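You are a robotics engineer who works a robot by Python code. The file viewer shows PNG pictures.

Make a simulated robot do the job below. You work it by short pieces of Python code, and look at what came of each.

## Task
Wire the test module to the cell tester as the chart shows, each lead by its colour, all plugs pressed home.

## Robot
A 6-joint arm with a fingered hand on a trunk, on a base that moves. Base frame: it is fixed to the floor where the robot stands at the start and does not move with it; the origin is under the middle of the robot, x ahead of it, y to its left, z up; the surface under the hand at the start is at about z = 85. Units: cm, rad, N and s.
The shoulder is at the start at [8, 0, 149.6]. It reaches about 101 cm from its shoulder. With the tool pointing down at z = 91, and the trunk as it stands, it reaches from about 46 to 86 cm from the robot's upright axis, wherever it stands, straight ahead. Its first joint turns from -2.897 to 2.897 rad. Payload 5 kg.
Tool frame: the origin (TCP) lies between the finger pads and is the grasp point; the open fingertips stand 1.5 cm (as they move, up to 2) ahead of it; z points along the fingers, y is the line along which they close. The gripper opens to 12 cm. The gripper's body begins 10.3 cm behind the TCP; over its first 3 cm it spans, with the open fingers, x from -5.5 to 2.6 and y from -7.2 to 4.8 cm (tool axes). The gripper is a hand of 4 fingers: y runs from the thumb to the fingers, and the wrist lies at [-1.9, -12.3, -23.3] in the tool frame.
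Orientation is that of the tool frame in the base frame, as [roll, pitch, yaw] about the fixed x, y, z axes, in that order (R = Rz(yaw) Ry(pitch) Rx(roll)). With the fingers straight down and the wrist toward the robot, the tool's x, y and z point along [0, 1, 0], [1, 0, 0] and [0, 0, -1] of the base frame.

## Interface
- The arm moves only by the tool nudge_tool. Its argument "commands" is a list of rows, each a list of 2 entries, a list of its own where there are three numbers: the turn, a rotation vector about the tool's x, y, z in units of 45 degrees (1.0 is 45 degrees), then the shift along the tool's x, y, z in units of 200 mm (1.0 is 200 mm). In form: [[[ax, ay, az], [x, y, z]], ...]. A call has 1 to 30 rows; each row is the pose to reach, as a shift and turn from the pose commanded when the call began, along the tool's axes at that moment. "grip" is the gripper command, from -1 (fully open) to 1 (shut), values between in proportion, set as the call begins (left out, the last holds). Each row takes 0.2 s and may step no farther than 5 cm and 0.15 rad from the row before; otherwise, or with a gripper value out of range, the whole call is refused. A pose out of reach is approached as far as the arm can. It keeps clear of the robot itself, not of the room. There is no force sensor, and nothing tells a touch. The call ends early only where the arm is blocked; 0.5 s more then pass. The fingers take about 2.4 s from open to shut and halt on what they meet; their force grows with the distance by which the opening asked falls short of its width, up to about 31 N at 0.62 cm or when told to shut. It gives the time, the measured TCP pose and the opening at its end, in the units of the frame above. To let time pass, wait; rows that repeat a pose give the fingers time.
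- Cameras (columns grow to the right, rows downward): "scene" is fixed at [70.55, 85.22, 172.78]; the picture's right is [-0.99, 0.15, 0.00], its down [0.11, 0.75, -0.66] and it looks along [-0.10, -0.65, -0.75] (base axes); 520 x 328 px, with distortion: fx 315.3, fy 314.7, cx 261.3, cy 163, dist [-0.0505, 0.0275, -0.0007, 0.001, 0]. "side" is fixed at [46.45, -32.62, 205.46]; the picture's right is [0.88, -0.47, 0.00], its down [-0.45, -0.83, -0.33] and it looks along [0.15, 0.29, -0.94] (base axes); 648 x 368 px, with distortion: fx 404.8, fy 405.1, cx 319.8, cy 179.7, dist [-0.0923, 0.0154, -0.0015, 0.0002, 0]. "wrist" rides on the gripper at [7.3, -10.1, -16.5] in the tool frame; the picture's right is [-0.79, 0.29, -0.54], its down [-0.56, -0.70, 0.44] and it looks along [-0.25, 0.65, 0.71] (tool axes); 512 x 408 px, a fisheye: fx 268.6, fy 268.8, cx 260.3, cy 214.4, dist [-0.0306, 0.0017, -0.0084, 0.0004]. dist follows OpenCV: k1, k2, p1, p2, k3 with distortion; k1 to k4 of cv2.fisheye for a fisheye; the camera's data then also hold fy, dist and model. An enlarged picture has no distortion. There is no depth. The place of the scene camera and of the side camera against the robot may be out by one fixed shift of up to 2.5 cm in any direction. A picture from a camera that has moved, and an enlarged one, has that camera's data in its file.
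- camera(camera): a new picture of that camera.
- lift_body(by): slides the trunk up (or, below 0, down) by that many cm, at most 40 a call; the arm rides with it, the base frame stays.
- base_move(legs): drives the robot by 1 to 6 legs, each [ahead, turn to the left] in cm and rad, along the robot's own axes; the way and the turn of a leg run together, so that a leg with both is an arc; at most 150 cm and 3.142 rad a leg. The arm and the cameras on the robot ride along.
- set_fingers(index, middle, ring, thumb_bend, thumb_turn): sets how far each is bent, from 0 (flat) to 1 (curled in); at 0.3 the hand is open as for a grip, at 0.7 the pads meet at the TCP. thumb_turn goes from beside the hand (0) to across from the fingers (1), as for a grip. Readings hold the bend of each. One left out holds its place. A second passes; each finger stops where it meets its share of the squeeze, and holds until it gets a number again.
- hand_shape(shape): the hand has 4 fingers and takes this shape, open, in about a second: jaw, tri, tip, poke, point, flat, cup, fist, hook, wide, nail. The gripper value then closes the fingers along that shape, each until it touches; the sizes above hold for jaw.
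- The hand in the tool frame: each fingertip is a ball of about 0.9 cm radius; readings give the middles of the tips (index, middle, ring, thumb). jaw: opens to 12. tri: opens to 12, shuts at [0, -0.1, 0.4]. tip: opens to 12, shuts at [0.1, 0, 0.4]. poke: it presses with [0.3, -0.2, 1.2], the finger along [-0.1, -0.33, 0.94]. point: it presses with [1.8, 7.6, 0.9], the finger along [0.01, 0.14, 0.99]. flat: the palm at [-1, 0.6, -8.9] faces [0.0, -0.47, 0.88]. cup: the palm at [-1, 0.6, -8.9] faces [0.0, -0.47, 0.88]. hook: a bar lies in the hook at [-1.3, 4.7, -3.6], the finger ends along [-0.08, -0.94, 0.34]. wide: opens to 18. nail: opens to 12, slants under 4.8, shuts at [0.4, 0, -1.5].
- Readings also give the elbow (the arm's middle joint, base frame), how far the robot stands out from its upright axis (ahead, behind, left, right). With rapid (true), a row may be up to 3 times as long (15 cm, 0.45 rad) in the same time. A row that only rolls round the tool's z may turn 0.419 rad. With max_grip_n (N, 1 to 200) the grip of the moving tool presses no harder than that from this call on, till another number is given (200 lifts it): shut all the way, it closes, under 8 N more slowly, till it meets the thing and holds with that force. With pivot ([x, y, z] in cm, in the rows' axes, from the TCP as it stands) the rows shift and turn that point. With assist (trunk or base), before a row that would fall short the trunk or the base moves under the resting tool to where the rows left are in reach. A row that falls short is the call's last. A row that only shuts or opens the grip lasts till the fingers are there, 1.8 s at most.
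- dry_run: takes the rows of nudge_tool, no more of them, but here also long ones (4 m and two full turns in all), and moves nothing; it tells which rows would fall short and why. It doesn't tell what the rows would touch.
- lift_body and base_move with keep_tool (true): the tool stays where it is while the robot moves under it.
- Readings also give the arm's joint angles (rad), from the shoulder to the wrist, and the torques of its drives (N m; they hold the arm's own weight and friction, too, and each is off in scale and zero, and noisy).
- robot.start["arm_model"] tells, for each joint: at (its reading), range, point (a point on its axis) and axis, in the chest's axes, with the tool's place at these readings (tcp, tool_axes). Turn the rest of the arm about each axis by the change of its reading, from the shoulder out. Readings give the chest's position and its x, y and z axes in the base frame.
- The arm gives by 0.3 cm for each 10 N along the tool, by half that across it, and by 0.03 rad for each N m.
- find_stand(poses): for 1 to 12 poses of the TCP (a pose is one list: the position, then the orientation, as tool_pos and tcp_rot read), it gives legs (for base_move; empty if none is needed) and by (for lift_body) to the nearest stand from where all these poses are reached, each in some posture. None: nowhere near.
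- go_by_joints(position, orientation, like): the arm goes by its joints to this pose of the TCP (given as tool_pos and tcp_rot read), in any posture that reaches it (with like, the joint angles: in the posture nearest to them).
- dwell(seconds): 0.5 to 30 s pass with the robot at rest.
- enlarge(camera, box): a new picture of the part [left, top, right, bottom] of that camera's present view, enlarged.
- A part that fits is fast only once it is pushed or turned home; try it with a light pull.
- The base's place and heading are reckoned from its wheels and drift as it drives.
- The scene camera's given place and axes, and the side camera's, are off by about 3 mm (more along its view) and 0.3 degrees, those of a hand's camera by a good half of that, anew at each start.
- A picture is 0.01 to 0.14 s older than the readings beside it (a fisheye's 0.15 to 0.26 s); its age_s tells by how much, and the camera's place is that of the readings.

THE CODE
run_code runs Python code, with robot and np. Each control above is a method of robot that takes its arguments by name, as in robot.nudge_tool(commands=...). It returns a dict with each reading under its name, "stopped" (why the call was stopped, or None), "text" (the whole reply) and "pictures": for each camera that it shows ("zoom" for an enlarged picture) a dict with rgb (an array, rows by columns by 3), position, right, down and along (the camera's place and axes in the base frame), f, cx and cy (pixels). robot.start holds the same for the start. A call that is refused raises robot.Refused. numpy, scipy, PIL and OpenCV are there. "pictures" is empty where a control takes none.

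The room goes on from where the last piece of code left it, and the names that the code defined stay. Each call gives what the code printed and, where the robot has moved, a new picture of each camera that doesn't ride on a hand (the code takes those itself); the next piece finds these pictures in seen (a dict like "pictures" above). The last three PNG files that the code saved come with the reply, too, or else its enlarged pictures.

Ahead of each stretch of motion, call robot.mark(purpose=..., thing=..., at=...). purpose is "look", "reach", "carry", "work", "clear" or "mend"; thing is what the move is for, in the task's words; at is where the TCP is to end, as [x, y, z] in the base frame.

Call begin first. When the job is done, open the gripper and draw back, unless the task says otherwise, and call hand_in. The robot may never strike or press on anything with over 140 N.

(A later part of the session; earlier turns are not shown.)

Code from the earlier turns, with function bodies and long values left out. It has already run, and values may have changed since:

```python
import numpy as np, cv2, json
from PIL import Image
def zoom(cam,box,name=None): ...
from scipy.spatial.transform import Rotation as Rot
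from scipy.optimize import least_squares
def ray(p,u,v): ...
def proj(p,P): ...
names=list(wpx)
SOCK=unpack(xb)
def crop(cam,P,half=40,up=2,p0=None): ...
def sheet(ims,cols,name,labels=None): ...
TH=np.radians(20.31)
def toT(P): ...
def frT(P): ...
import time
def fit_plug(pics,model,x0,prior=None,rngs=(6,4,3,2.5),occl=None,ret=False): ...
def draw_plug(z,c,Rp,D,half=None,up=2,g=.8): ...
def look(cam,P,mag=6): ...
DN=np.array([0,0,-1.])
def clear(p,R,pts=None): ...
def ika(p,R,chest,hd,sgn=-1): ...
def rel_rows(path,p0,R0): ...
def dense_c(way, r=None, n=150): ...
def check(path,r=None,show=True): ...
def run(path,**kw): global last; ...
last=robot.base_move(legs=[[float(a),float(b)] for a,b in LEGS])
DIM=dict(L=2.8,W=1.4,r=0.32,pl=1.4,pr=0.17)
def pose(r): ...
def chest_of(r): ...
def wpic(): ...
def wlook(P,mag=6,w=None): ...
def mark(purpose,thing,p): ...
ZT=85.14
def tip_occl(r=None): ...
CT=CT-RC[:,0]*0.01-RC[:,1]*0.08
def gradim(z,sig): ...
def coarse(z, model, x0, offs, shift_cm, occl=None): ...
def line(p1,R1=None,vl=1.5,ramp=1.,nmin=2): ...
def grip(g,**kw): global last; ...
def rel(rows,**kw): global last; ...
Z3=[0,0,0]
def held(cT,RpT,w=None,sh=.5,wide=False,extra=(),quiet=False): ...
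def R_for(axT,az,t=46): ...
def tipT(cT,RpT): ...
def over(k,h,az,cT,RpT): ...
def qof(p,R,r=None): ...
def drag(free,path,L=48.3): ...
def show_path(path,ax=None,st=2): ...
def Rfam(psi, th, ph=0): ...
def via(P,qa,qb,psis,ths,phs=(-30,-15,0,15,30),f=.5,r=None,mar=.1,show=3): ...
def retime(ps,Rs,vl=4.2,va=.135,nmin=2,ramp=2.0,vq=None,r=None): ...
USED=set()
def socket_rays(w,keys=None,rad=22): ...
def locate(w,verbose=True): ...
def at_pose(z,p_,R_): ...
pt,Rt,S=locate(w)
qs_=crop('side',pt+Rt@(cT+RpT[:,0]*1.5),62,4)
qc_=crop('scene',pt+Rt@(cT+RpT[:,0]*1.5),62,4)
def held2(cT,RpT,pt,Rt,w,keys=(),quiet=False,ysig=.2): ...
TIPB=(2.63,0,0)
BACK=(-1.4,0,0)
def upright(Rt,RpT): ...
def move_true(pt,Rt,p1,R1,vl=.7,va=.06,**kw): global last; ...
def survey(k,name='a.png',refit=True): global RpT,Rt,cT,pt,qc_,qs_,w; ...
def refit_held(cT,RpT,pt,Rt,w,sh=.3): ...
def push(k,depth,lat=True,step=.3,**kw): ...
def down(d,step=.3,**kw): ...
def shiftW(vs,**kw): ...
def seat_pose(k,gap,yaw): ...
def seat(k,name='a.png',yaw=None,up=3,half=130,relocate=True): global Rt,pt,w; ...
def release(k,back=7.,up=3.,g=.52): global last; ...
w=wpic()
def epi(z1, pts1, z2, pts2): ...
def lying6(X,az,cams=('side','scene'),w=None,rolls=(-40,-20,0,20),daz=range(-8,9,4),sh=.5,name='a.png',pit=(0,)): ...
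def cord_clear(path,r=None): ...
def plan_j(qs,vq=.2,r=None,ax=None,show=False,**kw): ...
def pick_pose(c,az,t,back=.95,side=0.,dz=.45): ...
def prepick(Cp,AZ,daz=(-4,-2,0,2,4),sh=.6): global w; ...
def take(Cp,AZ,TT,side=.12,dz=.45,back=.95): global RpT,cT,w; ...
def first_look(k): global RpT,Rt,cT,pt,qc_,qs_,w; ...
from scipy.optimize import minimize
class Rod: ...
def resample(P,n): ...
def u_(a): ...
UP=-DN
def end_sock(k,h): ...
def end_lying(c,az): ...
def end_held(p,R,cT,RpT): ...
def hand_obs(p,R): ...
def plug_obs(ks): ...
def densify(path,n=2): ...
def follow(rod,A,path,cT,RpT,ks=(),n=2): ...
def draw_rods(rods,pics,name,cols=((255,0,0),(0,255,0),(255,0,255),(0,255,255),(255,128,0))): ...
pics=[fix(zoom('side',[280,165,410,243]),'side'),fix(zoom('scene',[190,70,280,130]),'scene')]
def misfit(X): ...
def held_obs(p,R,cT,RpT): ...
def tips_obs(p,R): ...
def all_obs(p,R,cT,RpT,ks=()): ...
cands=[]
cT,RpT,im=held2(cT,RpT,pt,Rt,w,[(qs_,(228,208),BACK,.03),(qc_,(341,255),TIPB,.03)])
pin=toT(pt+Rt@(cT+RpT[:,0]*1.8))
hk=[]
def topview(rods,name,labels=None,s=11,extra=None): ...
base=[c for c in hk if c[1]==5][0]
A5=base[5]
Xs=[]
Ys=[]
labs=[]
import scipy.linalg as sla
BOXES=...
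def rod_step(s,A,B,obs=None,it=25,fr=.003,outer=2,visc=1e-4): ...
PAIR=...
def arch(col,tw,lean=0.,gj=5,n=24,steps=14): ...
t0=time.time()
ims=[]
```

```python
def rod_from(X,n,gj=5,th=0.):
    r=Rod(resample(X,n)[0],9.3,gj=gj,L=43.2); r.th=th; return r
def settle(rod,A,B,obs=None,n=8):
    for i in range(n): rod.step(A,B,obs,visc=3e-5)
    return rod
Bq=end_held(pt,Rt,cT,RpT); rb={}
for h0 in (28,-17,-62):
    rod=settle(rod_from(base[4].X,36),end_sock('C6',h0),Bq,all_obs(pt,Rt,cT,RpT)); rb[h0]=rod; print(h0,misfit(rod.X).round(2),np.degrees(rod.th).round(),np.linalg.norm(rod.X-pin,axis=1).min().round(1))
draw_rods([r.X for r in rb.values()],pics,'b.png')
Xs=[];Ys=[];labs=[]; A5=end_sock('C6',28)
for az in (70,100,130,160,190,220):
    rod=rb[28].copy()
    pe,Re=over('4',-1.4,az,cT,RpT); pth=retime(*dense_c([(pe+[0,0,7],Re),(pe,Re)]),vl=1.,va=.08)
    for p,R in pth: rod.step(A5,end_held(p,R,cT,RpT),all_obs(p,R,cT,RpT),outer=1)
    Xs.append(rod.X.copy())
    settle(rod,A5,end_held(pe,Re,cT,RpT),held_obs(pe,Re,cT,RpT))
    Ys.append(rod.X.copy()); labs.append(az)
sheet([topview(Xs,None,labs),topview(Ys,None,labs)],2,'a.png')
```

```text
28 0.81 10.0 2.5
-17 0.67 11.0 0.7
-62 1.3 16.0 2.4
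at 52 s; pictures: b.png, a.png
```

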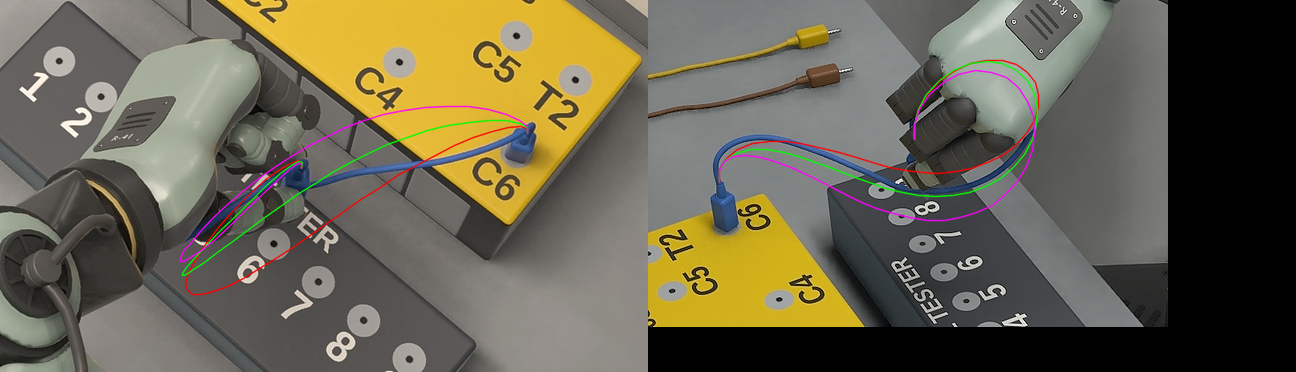

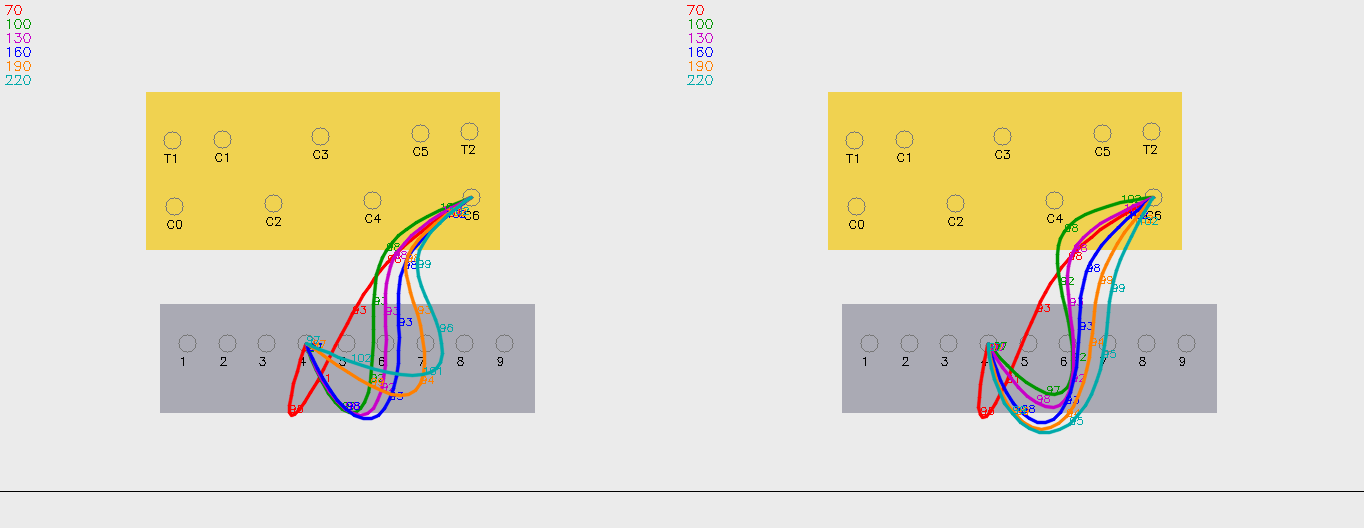

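```python
Ys=[];labs=[]
rod=Rod(Ys_ if False else rod.X,9.3,gj=5,L=43.2) if False else rod
h=220
for hb in (235,255,280,315,345,405):
    for v in np.arange(h,hb+1,5): rod.step(A5,end_sock('4',v),visc=5e-5)
    h=hb; settle(rod,A5,end_sock('4',hb),n=12); Ys.append(rod.X.copy()); labs.append(hb)
topview(Ys,'a.png',labs)
for az in (130,150,180,200,225,250):
    pe,Re=over('4',-1.4,az,cT,RpT); q,m,pts=ika(pe,Re,*chest_of(last)); print(az,q.round(2),round(m,2),clear(pe,Re,pts),'camera',toT(pe+Re@CT).round(0))
```

```text
130 [-2.22  0.52  0.    0.81 -1.08 -1.18  0.7 ] 0.36 {'table': 7.7, 'mod': 6.3, 'tes': 1.8, 'chart': 25.9, 'arm': 19.5} camera [ 36. -18.  99.]
150 [-2.17  0.3   0.    1.17 -0.96 -0.91  0.34] 0.69 {'table': 7.7, 'mod': 7.2, 'tes': 1.8, 'chart': 26.8, 'arm': 19.3} camera [ 35. -24.  99.]
180 [-1.98  0.13  0.    1.4  -0.25 -0.51 -0.63] 0.88 {'table': 7.7, 'mod': 8.6, 'tes': 1.8, 'chart': 28.2, 'arm': 16.8} camera [ 38. -34.  99.]
200 [-1.81  0.12  0.    1.41  0.58 -0.61 -1.61] 0.95 {'table': 7.7, 'mod': 7.9, 'tes': 1.8, 'chart': 27.5, 'arm': 15.1} camera [ 42. -40.  99.]
225 [-1.64  0.25  0.    1.24  0.99 -1.03 -2.24] 0.77 {'table': 7.7, 'mod': 6.7, 'tes': 1.8, 'chart': 26.3, 'arm': 13.9} camera [ 50. -43.  99.]
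250 [-1.57  0.5   0.    0.84  1.06 -1.39 -2.65] 0.36 {'table': 7.7, 'mod': 5.0, 'tes': 1.8, 'chart': 22.6, 'arm': 11.1} camera [ 59. -44.  99.]
at 52 s; pictures: a.png
```

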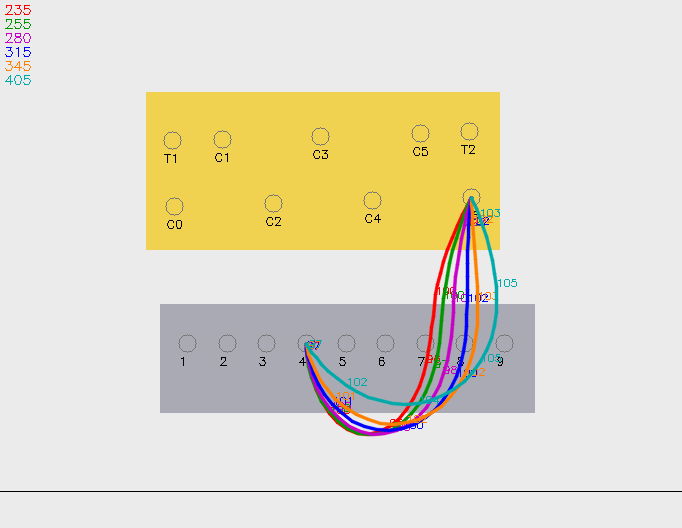

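```python
pe,Re=over('4',3.0,228,cT,RpT); qe=qof(pe,Re); q0=qof(*pose(last))
for th in (-20,-10,0):
    R=Rfam(100,th); print(th,ika(frT([55,-27,103.5]),R,*chest_of(last))[:2],toT(R@RpT[:,0]))
qv=qof(frT([55,-27,103.5]),Rfam(100,-8))
path=plan_j([qv,qe],show=True,ax=RpT[:,0],va=.12)
rod=rb[-17].copy(); A17=end_sock('C6',-17); Xs=[]
for i,(p,R) in enumerate(densify([pose(last)]+path,2)):
    rod.step(A17,end_held(p,R,cT,RpT),all_obs(p,R,cT,RpT),outer=1)
    if i%8==0: Xs.append(rod.X.copy())
topview(Xs+[rod.X],'a.png')
r=robot.dry_run(commands=rel_rows(path,*pose(last))); print(r['text'][:200])
```

```text
-20 (array([-1.752,  0.281,  0.   ,  1.664,  0.352, -1.31 , -1.051]), np.float64(0.6966677231773419)) [-0.369 -0.176 -0.913]
-10 (array([-1.707,  0.365,  0.   ,  1.559,  0.451, -1.428, -1.008]), np.float64(0.5794218355888976)) [-0.519 -0.203 -0.831]
0 (array([-1.667,  0.452,  0.   ,  1.422,  0.546, -1.518, -0.969]), np.float64(0.4892319822058986)) [-0.653 -0.226 -0.723]
rows 22 joint margin 0.56 at 12 max dq 0.17 {'table': 12.1, 'mod': 7.0, 'tes': 6.2, 'chart': 26.1, 'arm': 17.3} q end [-1.63  0.26  0.    1.36  0.95 -1.15 -2.16]
   [ 56.  -30.5 101.7] [-0.14 -0.   -0.99] z [ 0.37 -0.51 -0.78]
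   [ 56.2 -30.2 100.5] [-0.41  0.01 -0.91] z [ 0.19 -0.42 -0.88]
   [ 56.  -29.5 100.6] [-0.59 -0.04 -0.81] z [ 0.09 -0.3  -0.95]
   [ 55.6 -28.5 101.8] [-0.63 -0.13 -0.77] z [ 0.09 -0.15 -0.98]
   [ 55.  -27.1 103.4] [-0.55 -0.21 -0.81] z [ 0.14  0.02 -0.99]
   [ 54.5 -25.5 103.7] [-0.4 -0.2 -0.9] z [ 0.21  0.23 -0.95]
   [ 54.4 -24.3 101.1] [-0.18 -0.09 -0.98] z [ 0.31  0.45 -0.84]
   [ 54.3 -24.2  97.7] [ 0.  0. -1.] z [ 0.4   0.56 -0.72]
   [ 54.3 -24.2  97.7] [ 0.  0. -1.] z [ 0.4   0.56 -0.72]
every row is in reach
fingertips at the last pose, as now bent (base frame): [[56.8, -4.0, 97.2], [57.3, -8.9, 103.4], [58.1, -8.1, 105.5], [59.4, -5.1, 97.2]]
at 52 s; pictures: scene, side, a.png
```

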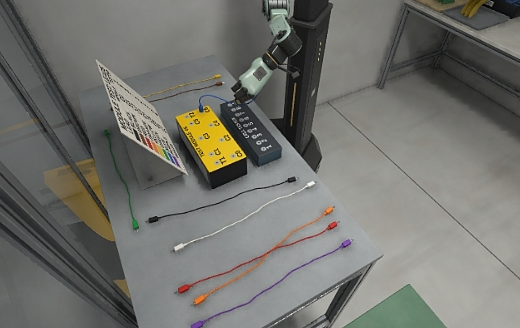

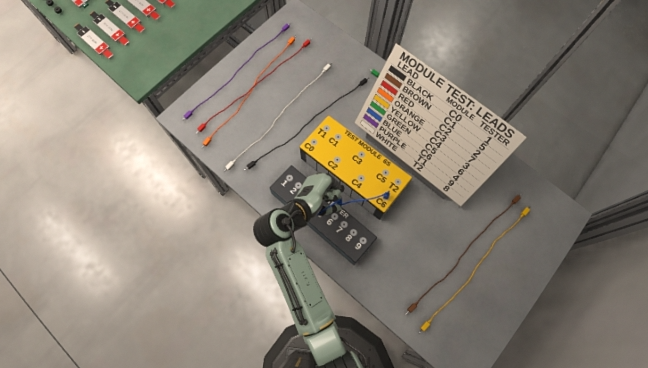

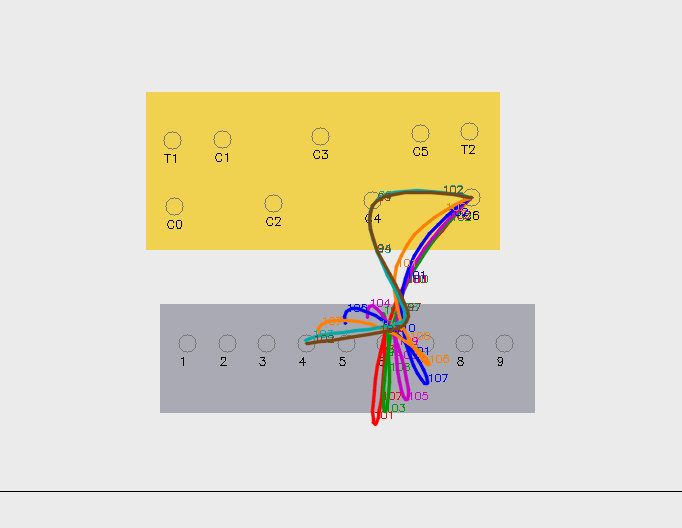

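```python
mark('mend','blue cord off the pin, on to tester socket 4',pe)
run(path)
def overview(name='b.png'):
    a=zoom('side',[270,135,420,265]); b=zoom('scene',[165,70,295,175])
    ims=[cv2.copyMakeBorder((255*(z['rgb']/255.)**.8).astype(np.uint8),0,max(0,372-z['rgb'].shape[0]),0,max(0,648-z['rgb'].shape[1]),0)[:372,:648] for z in (a,b)]
    ww=cv2.resize(robot.camera(camera='wrist')['pictures']['wrist']['rgb'],(467,372))
    Image.fromarray(np.hstack([ims[0][:,60:590],ims[1][:,:520],ww])).save(name)
overview()
```

```text
t 57.1 T [ 54.39 -24.08  97.65] gap 0.36 tips [0.15, 1.29, 0.54] [0.0, -1.5, 0.34] q [-1.628, 0.255, 0.0, 1.358, 0.956, -1.147, -2.155] stopped None
  err [ 0.08  0.08 -0.06] [ 0.001  0.007 -0.01 ]
at 57 s; pictures: scene, side, b.png
```

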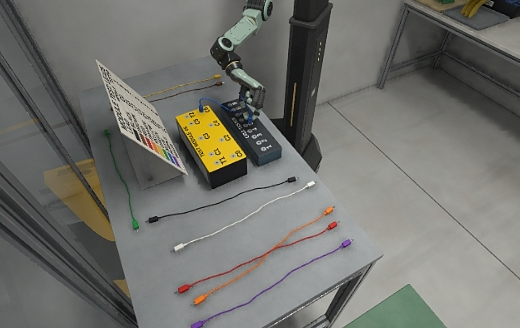

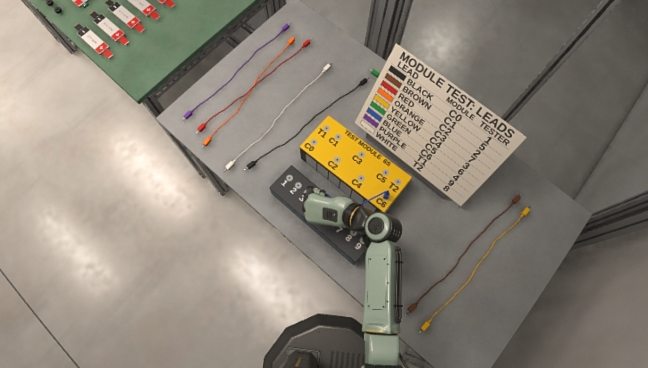

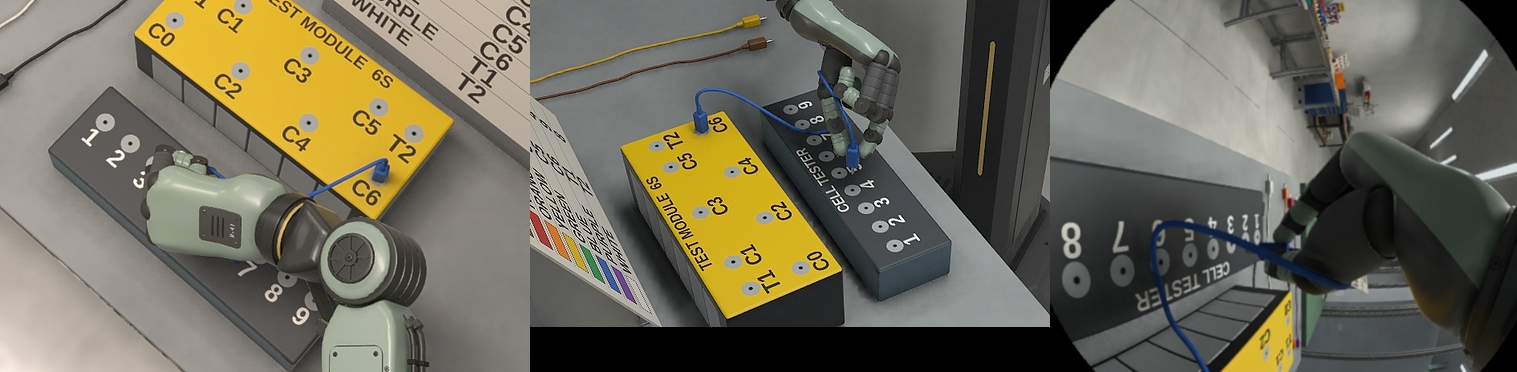

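```python
def first_look(k,wide=True):
    global w,pt,Rt,cT,RpT,qs_,qc_
    w=wpic(); pt,Rt,S=locate(w); cT,RpT,_=refit_held(cT,RpT,pt,Rt,w,sh=.5)
    show_held(k)
def show_held(k):
    global qs_,qc_,zw_
    tip=pt+Rt@tipT(cT,RpT); print('tip - socket (T)',toT(tip-SOCK[k]).round(2),'axis',toT(Rt@RpT[:,0]).round(3))
    p_,R_=pose(last); zw_=at_pose(wlook(p_+R_@(cT+RpT[:,0]*1.1),6,w),pt,Rt)
    qs_=crop('side',pt+Rt@cT,50,5); qc_=crop('scene',tip+[0,0,1.2],50,5); ims=[]
    for q in (zw_,qs_,qc_):
        m=draw_plug(q,pt+Rt@cT,Rt@RpT,DIM,up=1,g=.65); u=proj(q,SOCK[k])[0]; cv2.circle(m,(int(round(u[0])),int(round(u[1]))),2,(255,0,0),-1); ims.append(m[:500,:500])
    P=lambda v:pt+Rt@(cT+RpT@np.array(v))
    print('model: wrist tip',proj(zw_,P(TIPB))[0].round(0),'side back',proj(qs_,P(BACK))[0].round(0)+[500,0],'scene tip ball',proj(qc_,P(TIPB))[0].round(0)+[1000,0])
    sheet(ims,3,'a.png')
first_look('4')
```

```text
locate dT [-0.19  0.18  0.38] [-0.011  0.005  0.   ] {'T1': 0.002, 'C0': 0.004, 'C2': 0.007, '1': 0.009, '3': 0.156, '4': 0.006, '5': 0.008, '6': 0.008, '7': 0.001, '8': 0.086}
refit c [ 0.23 -0.35  1.09] moved [-0.   -0.09  0.05] pitch 44.7 yaw -2.9 rms 1.00 score 0.72
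tip - socket (T) [-0.25  0.23  3.27] axis [-0.081  0.01  -0.997]
model: wrist tip [171. 225.] side back [762. 204.] scene tip ball [1256.  320.]
at 57 s; pictures: a.png
```

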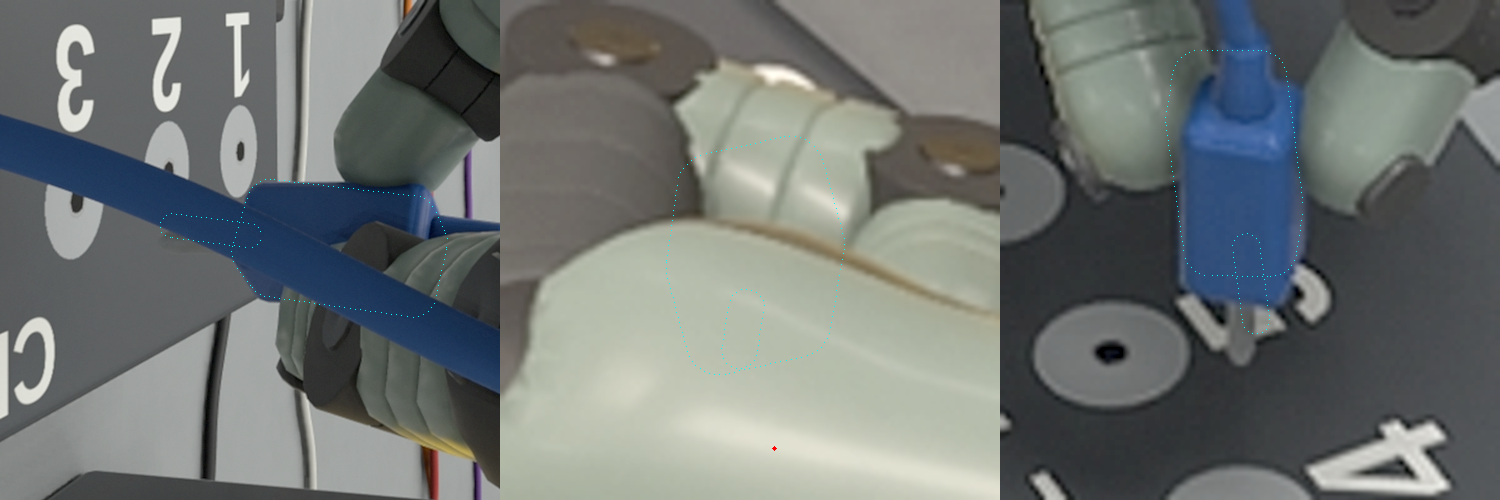

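```python
def fit_multi(cT,RpT,use=('wrist','scene'),keys=(),sh=.7,rolls=(-12,0,12),lead=None):
    p_,R_=pose(last); c0=pt+Rt@cT; Rp0=Rt@RpT
    zs={'wrist':at_pose(wlook(p_+R_@(cT+RpT[:,0]*.6),6,w),pt,Rt),'scene':look('scene',c0),'side':look('side',c0)}
    occl=[((C-p_)@R_@Rt.T+pt,r_) for C,r_ in tip_occl()]
    def model(x): return x[:3],Rp0@Rot.from_rotvec(x[3:6]).as_matrix(),DIM
    K=[(ray(q,*uv),np.array(P,float),s) for q,uv,P,s in keys]
    def pr(x):
        c,Rp,_=model(x); r=[(c-c0)/.5,x[3:6]/.15]
        for (o,d),P,s in K: r.append(np.cross(c+Rp@P-o,d)/s)
        return np.concatenate(r)
    x=np.r_[c0,0,0,0]
    if K: x=least_squares(pr,x).x
    best=None
    for ro in np.radians(rolls):
        x1=x.copy(); x1[3]+=ro
        x1,rms=fit_plug([zs[u] for u in use],model,x1,prior=pr,rngs=(3,3,2.5,2),occl=occl)
        if best is None or rms<best[1]: best=(x1,rms)
    x,rms=best; c,Rp,_=model(x); cT=Rt.T@(c-pt); RpT=Rt.T@Rp; ax=RpT[:,0]
    print('multi c',cT.round(2),'pitch %.1f yaw %.1f roll %.1f'%(np.degrees(np.arctan2(ax[2],ax[0])),np.degrees(np.arcsin(ax[1])),np.degrees(np.arcsin(RpT[1,2]))),'rms %.2f'%rms,'key err',[round(float(np.linalg.norm(np.cross(c+Rp@P-o,d))),3) for (o,d),P,s in K])
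    return cT,RpT
cT,RpT=fit_multi(cT,RpT,keys=[(qc_,(240,353),TIPB,.02),(qc_,(243,112),BACK,.05),(zw_,(172,238),TIPB,.04),(zw_,(432,243),BACK,.1)])
show_held('4'); Image.fromarray(draw_plug(zw_,pt+Rt@cT,Rt@RpT,DIM,half=170,up=2.4,g=.5)).save('b.png')
```

```text
multi c [ 0.16 -0.14  1.38] pitch 48.5 yaw -8.8 roll -1.3 rms 0.79 key err [0.064, 0.166, 0.077, 0.021]
tip - socket (T) [0.09 0.51 3.12] axis [ 0.039 -0.013 -0.999]
model: wrist tip [171. 237.] side back [747. 211.] scene tip ball [1258.  316.]
at 57 s; pictures: a.png, b.png
```

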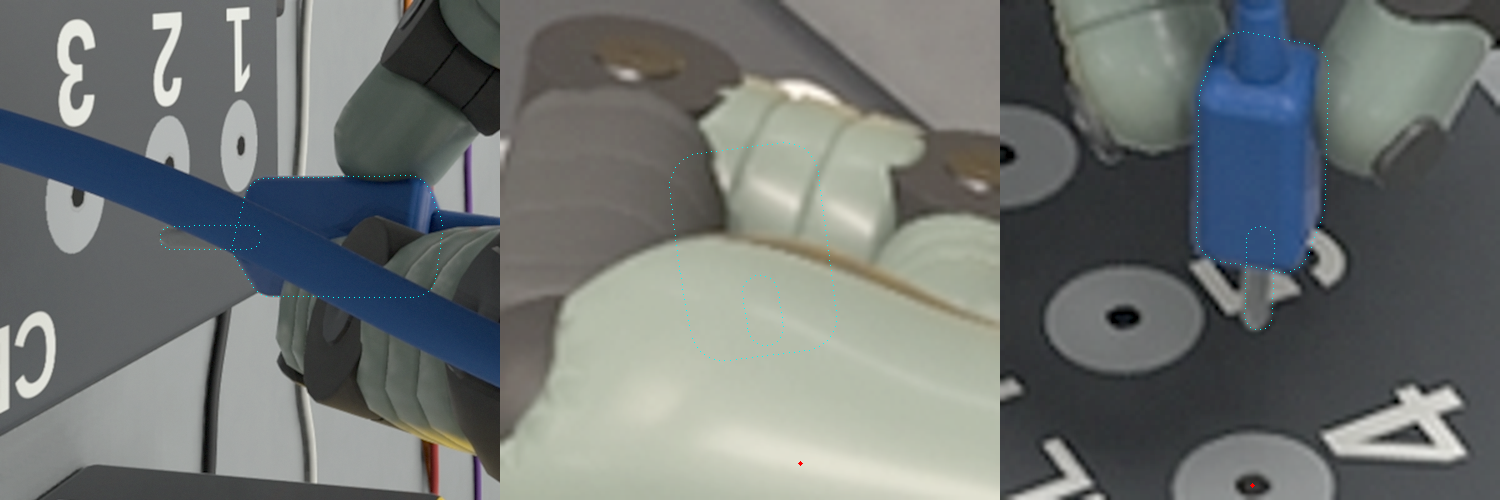

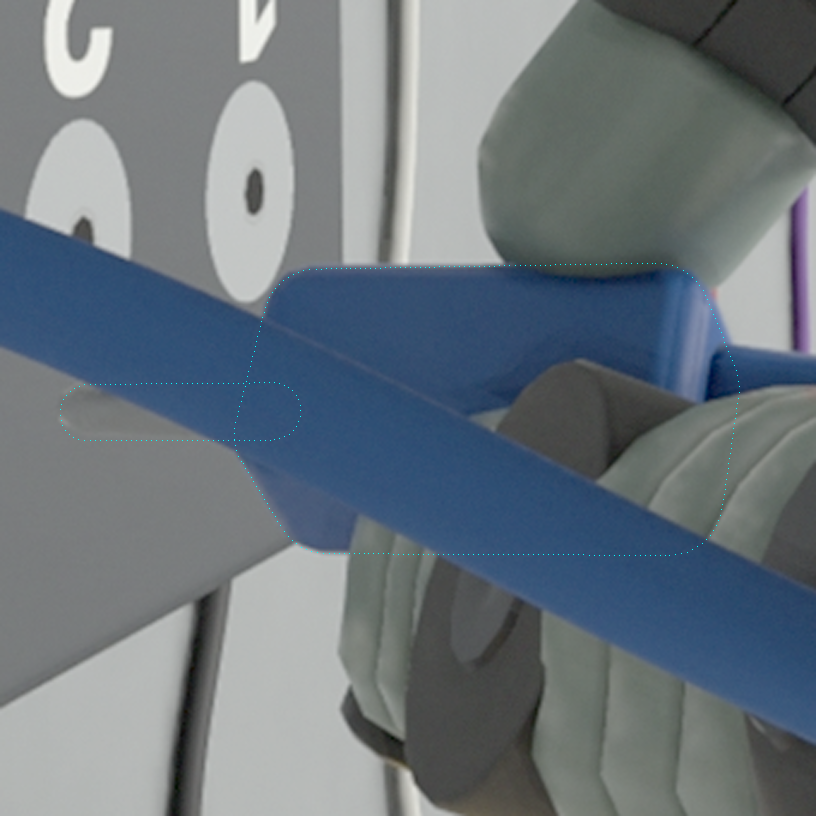

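```python
def align(k,h=.3,use=('wrist','scene')):
    global w,pt,Rt,cT,RpT
    R1=upright(Rt,RpT); p1=SOCK[k]+[0,0,h]-R1@tipT(cT,RpT); move_true(pt,Rt,p1,R1)
    w=wpic(); pt,Rt,S=locate(w)
    if use: cT,RpT=fit_multi(cT,RpT,use,rolls=(0,))
    else: cT,RpT,_=refit_held(cT,RpT,pt,Rt,w)
    show_held(k)
mark('carry','blue lead to tester socket 4',SOCK['4']+[0,0,3.5])
align('4')
```

```text
t 58.8 T [ 54.47 -24.44  94.93] gap 0.36 tips [0.15, 1.29, 0.54] [0.0, -1.5, 0.34] q [-1.607, 0.271, 0.0, 1.246, 1.021, -1.126, -2.236] stopped None
  tq [0.39, 17.46, -0.7, 9.81, 1.94, 0.16, 0.25]
locate dT [-0.06  0.04  0.03] [ 0.007 -0.011  0.001] {'C0': 0.008, 'C2': 0.013, '2': 0.009, '5': 0.004, '6': 0.006, '7': 0.004, '8': 0.012}
multi c [ 0.2  -0.23  1.18] pitch 46.9 yaw -8.6 roll -5.5 rms 0.60 key err []
tip - socket (T) [ 0.14 -0.14  0.15] axis [ 0.001 -0.007 -1.   ]
model: wrist tip [171. 237.] side back [751. 213.] scene tip ball [1256.  317.]
at 59 s; pictures: scene, side, a.png
```

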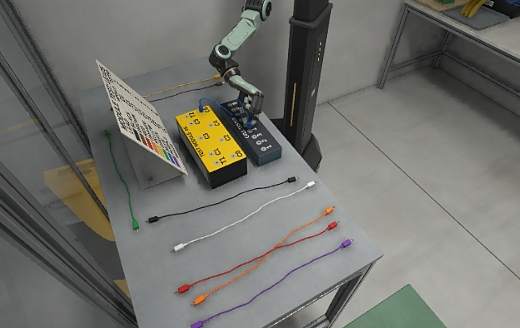

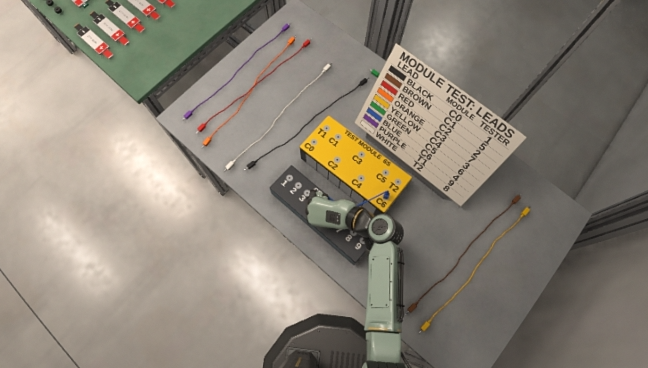

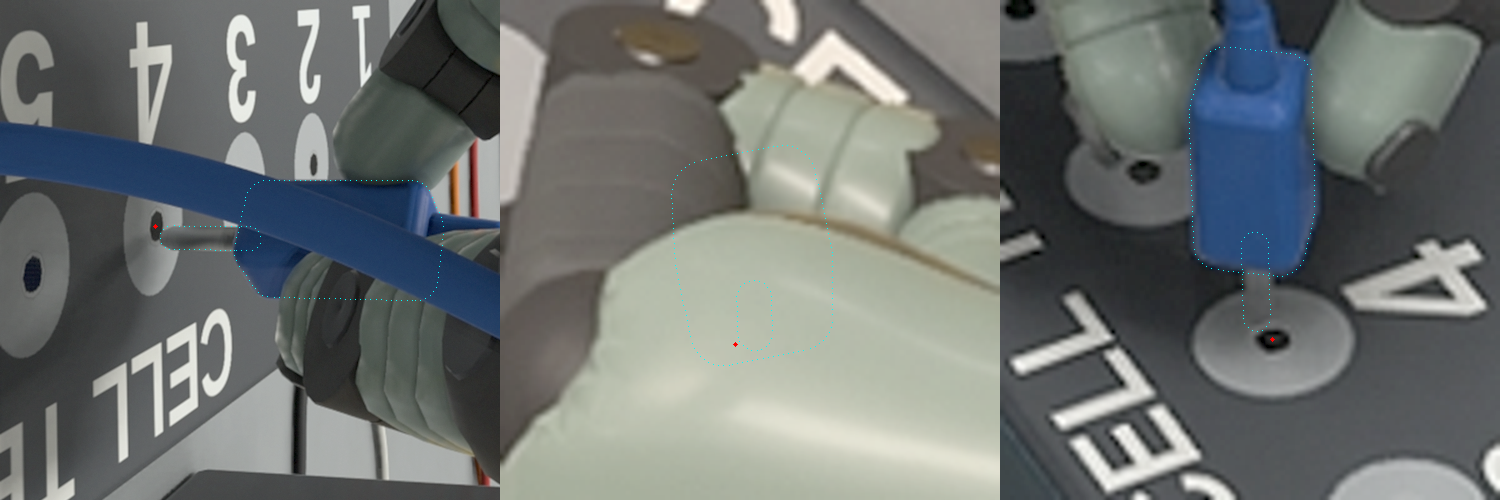

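```python
def enter(k,depth=.6,step=.25,**kw):
    tip=pt+Rt@tipT(cT,RpT); e=SOCK[k]-tip; dz=e[2]-depth; n=max(2,int(np.ceil(abs(dz)/step))); l=np.r_[e[:2],0]
    rows=[(Z3,Rt.T@l)]*(2 if np.linalg.norm(l)>.1 else 1)+[(Z3,Rt.T@(l+[0,0,dz*(i+1)/n])) for i in range(n)]
    mark('work','plug into '+k,SOCK[k]+[0,0,2]); rel(rows,**kw); USED.add(k)
def relook(k,use=('wrist','scene')):
    global w,pt,Rt,cT,RpT
    w=wpic(); pt,Rt,S=locate(w)
    if use: cT,RpT=fit_multi(cT,RpT,use,rolls=(0,))
    else: cT,RpT,_=refit_held(cT,RpT,pt,Rt,w)
    show_held(k)
enter('4',.7); relook('4')
```

```text
t 60.5 T [ 54.35 -24.65  94.06] gap 0.28 tips [0.15, 1.29, 0.54] [-0.13, -1.35, 0.47] q [-1.611, 0.272, 0.0, 1.222, 1.031, -1.108, -2.26] stopped None
  tq [0.56, 15.6, -0.52, 8.96, 1.16, 0.16, 0.26]
locate dT [-0.14  0.26  0.22] [-0.001 -0.    -0.   ] {'C2': 0.001, '5': 0.004, '6': 0.002, '7': 0.011, '8': 0.006}
multi c [ 0.1  -0.16  1.19] pitch 46.9 yaw -10.3 roll -5.6 rms 0.64 key err []
tip - socket (T) [-0.03 -0.09 -0.46] axis [ 0.014 -0.029 -0.999]
model: wrist tip [167. 239.] side back [749. 214.] scene tip ball [1256.  315.]
at 60 s; pictures: scene, side, a.png
```

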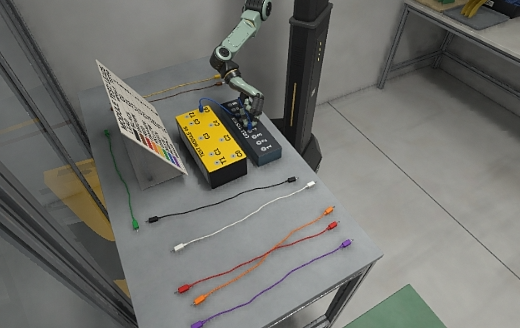

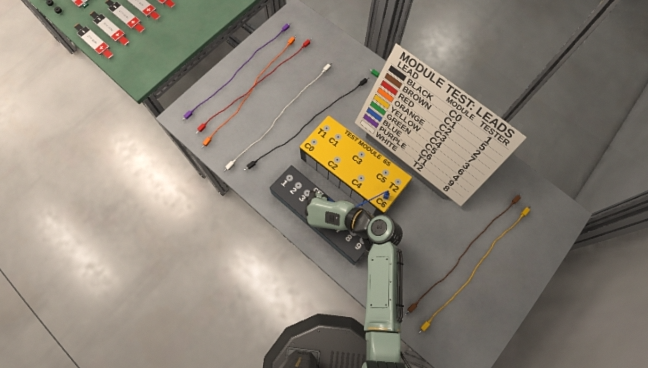

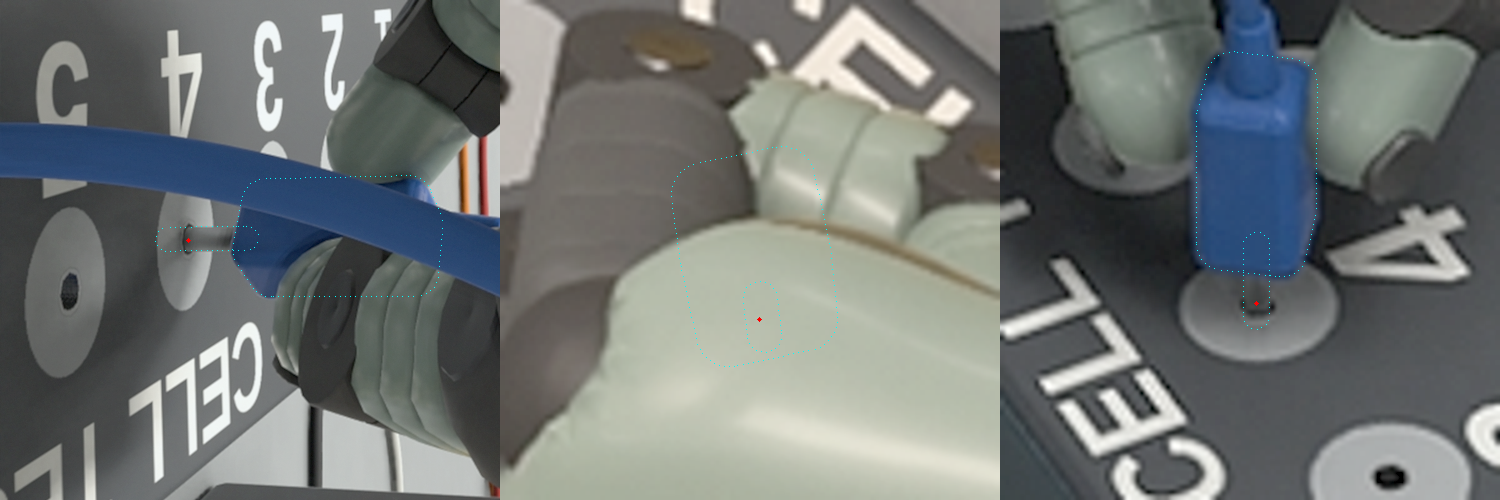

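```python
def hy():
    y=Rt[:,1]*[1,1,0]; y/=np.linalg.norm(y); return np.cross(y,DN),y
def press(d=1.55,lh=-.27,ly=-.12,n=6,f=22):
    global PRESSED
    h,y=hy(); l=h*lh+y*ly; PRESSED=l
    rel([(Z3,Rt.T@((l+DN*d)*(i+1)/n)) for i in range(n)],grip=1,max_grip_n=f)
print(np.degrees(np.arctan2(*toT(hy()[0])[1::-1])))
press(); relook('4')
```

```text
-132.53947066322192
t 61.9 T [ 54.51 -24.5   92.98] gap 0.28 tips [0.15, 1.29, 0.54] [-0.23, -1.26, 0.31] q [-1.607, 0.286, 0.0, 1.162, 1.059, -1.091, -2.307] stopped None
  tq [2.72, 12.97, -0.81, 5.16, -0.61, 1.12, 0.15]
locate dT [-0.21  0.2   0.39] [-0.002 -0.001  0.002] {'5': 0.002, '6': 0.002, '7': 0.006, '8': 0.006}
multi c [ 0.   -0.08  1.19] pitch 45.1 yaw -10.7 roll -6.9 rms 0.55 key err []
tip - socket (T) [ 0.02  0.05 -1.29] axis [-0.001 -0.052 -0.999]
model: wrist tip [165. 239.] side back [749. 210.] scene tip ball [1254.  316.]
at 62 s; pictures: scene, side, a.png
```

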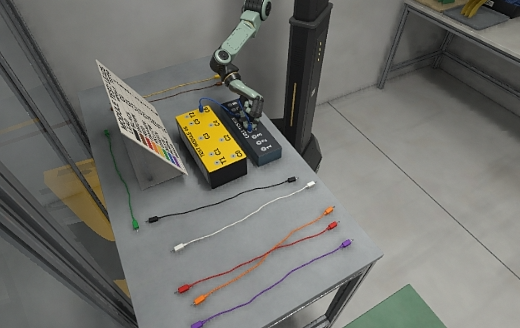

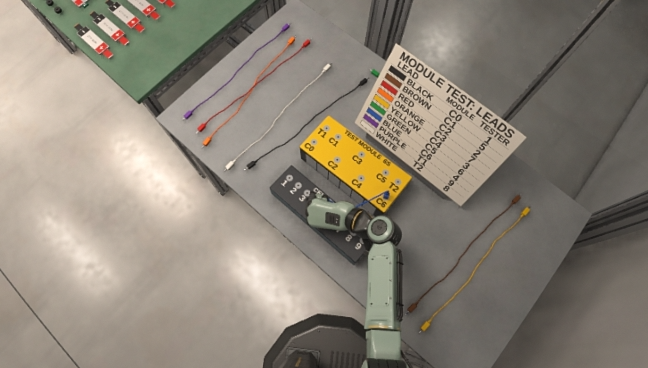

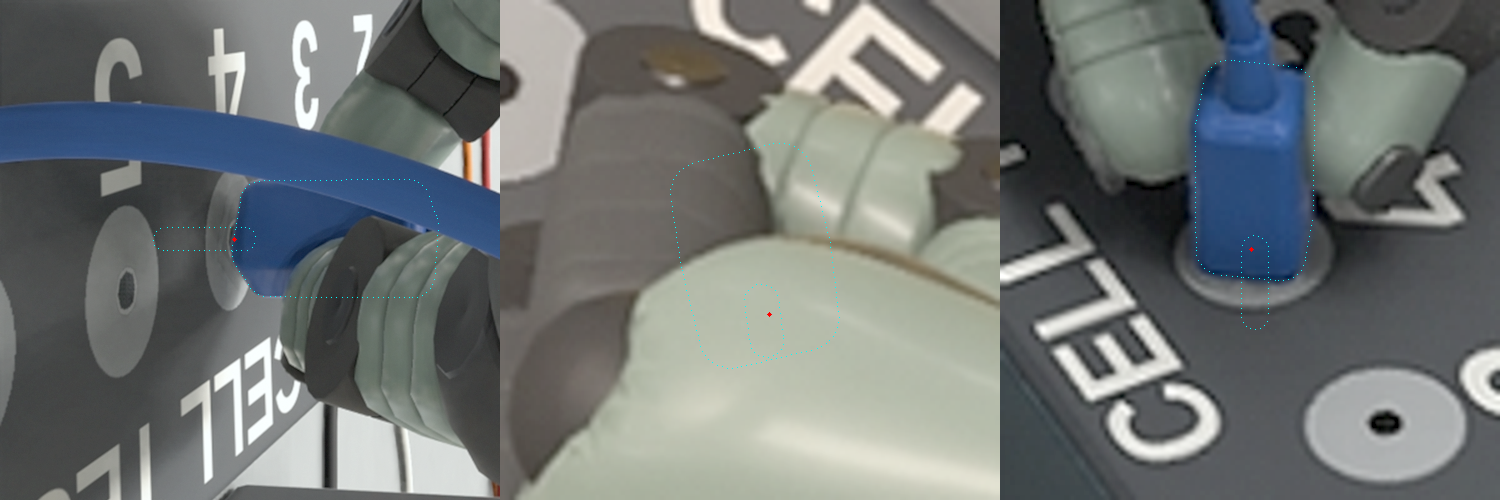

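```python
def seat2(k,cams=('wrist','scene'),name='a.png',yaw=None,relocate=True,occ=True):
    global w,pt,Rt
    if relocate and 'wrist' in cams: w=wpic(); pt,Rt,S=locate(w,False)
    p_,R_=pose(last); P=SOCK[k]+[0,0,1.2]; ims=[]; gs=[]
    if yaw is None: yaw=np.arctan2(Rt[1,1],Rt[0,1])
    occl=[((C-p_)@R_@Rt.T+pt,r_) for C,r_ in tip_occl()] if occ else None
    D=dict(DIM); D['pl']=D['pr']+.01
    def model(x):
        c,Rp=seat_pose(k,x[0],x[1]); return c+[x[2],x[3],0],Rp,D
    for cam in cams:
        z=at_pose(wlook(p_+R_@Rt.T@(P-pt),6,w),pt,Rt) if cam=='wrist' else look(cam,P); best=None
        for g in np.arange(-.1,.9,.1):
            for dy in (-.15,0,.15):
                s,x,d=coarse(z,model,[g,yaw+dy,0,0],[np.zeros(4)],.05,occl)
                if best is None or s>best[0]: best=(s,x)
        x,rms=fit_plug([z],model,best[1],prior=lambda x:np.r_[x[2:]/.012,(x[1]-yaw)/.15],rngs=(2.5,2,2),occl=occl)
        print('seat',k,cam,'gap %.2f'%x[0],'yaw %.0f'%np.degrees(x[1]-TH),'rms %.2f score %.2f'%(rms,best[0])); gs.append(x[0])
        x[0]=0; ims.append(draw_plug(z,*model(x),half=130,up=1.7,g=.6)[:440,:440] if cam=='wrist' else draw_plug(z,*model(x),half=44,up=5,g=.6))
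    if name: sheet(ims,len(ims),name)
    return gs
down(.5,step=.2); seat2('4');
```

```text
t 62.8 T [ 54.52 -24.46  93.07] gap 0.28 tips [0.15, 1.29, 0.54] [-0.35, -1.35, 0.24] q [-1.607, 0.286, 0.0, 1.155, 1.065, -1.084, -2.318] stopped None
  tq [2.27, 9.73, -0.68, 2.86, -1.57, 0.8, 0.23]
seat 4 wrist gap -0.00 yaw 145 rms 0.44 score 1.00
seat 4 scene gap -0.02 yaw 142 rms 0.27 score 1.00
at 63 s; pictures: scene, side, a.png
```

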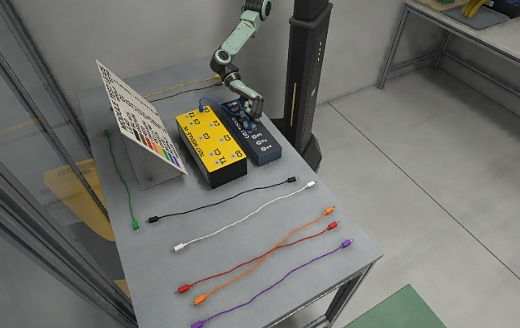

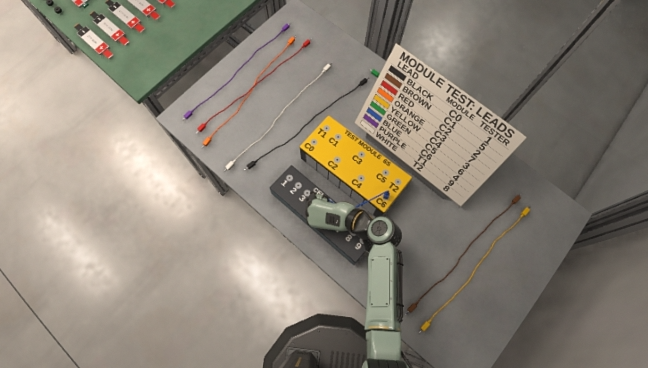

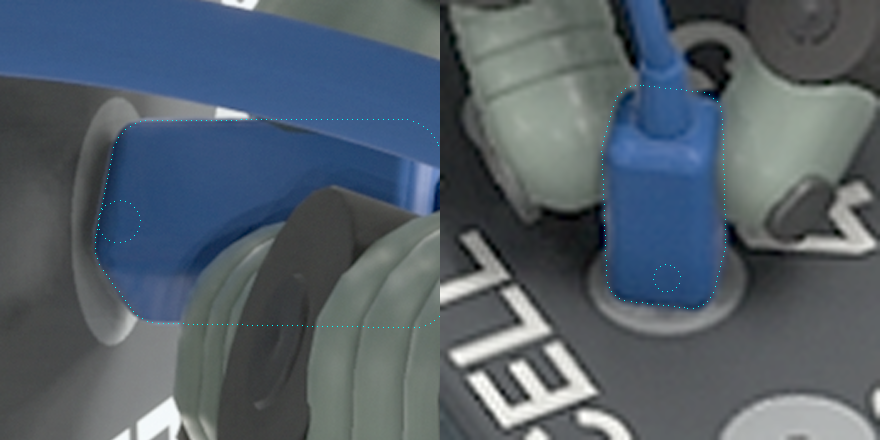

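```python
def pull(k,d,cams=('wrist',)):
    mark('work','light pull on the plug in '+k,SOCK[k]+[0,0,2.2])
    rel([(Z3,Rt.T@(-PRESSED*a-DN*d*b)) for a,b in ((.3,.25),(.65,.55),(1,.82),(1,1))],grip=1,max_grip_n=10)
    return seat2(k,cams)
pull('4',1.4,('wrist','scene'));
```

```text
t 64.1 T [ 54.3  -24.43  93.24] gap 0.12 tips [0.15, 1.29, 0.54] [-0.1, -1.49, 0.4] q [-1.611, 0.276, 0.0, 1.192, 1.04, -1.096, -2.283] stopped None
  tq [0.34, 18.58, -0.71, 10.69, 2.22, 0.1, 0.2]
seat 4 wrist gap -0.01 yaw 143 rms 0.28 score 0.57
seat 4 scene gap 0.00 yaw 141 rms 0.44 score 1.00
at 64 s; pictures: scene, side, a.png
```

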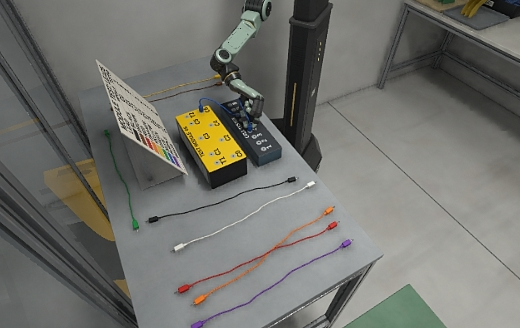

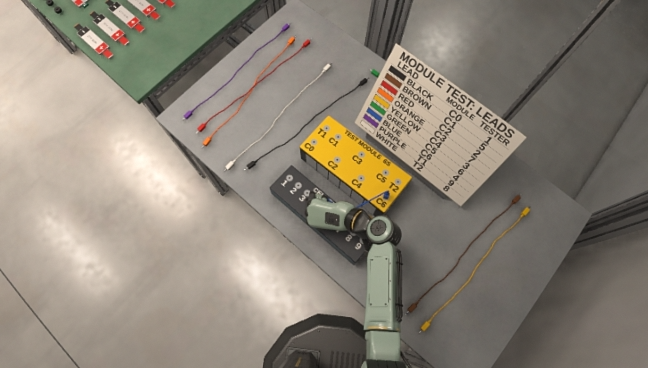

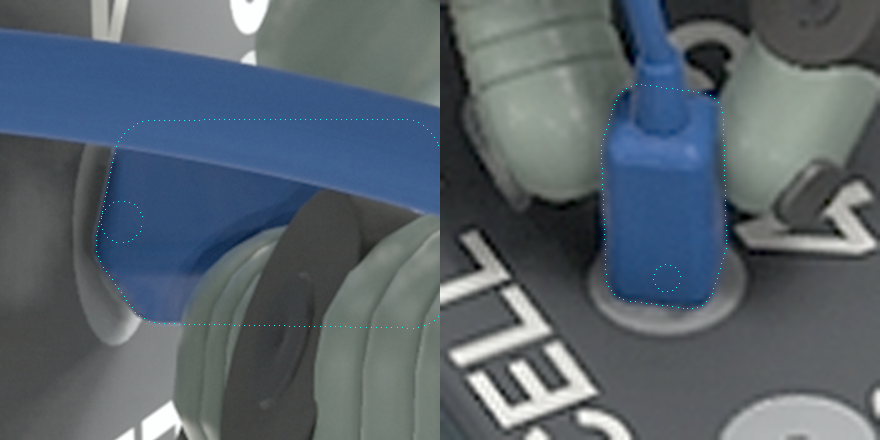

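```python
def release(k,offs,g=.52,vl=3.):
    # offs: way points from the present TCP, table frame; the first stretch runs back along the fingers
    global last
    p_,R_=pose(last); way=[(p_-R_[:,2]*2.2,R_)]+[(p_+frT(o),R_) if len(o)==3 else (p_+frT(o[0]),o[1]) for o in offs]
    path=retime(*dense_c(way),vl=vl,ramp=2.5); check(path)
    mark('clear','plug in '+k,way[-1][0]); run([(p_-[0,0,.1],R_)]*3+path,grip=g,max_grip_n=8)
release('4',[(-6,-1,4.5),(-11,4,10)]); overview()
```

```text
rows 9 joint margin 0.73 at 0 max dq 0.11 {'table': 7.9, 'mod': 6.7, 'tes': 2.0, 'chart': 26.3, 'arm': 13.3} q end [-1.85  0.13  0.    1.68  0.81 -1.11 -1.82]
t 67.6 T [ 43.32 -20.71 103.39] gap 2.91 tips [0.09, 2.34, 0.42] [0.02, -2.51, 0.3] q [-1.843, 0.129, 0.0, 1.688, 0.812, -1.119, -1.815] stopped None
  err [ 0.02 -0.28  0.15] [-0.  0. -0.]
at 68 s; pictures: scene, side, b.png
```

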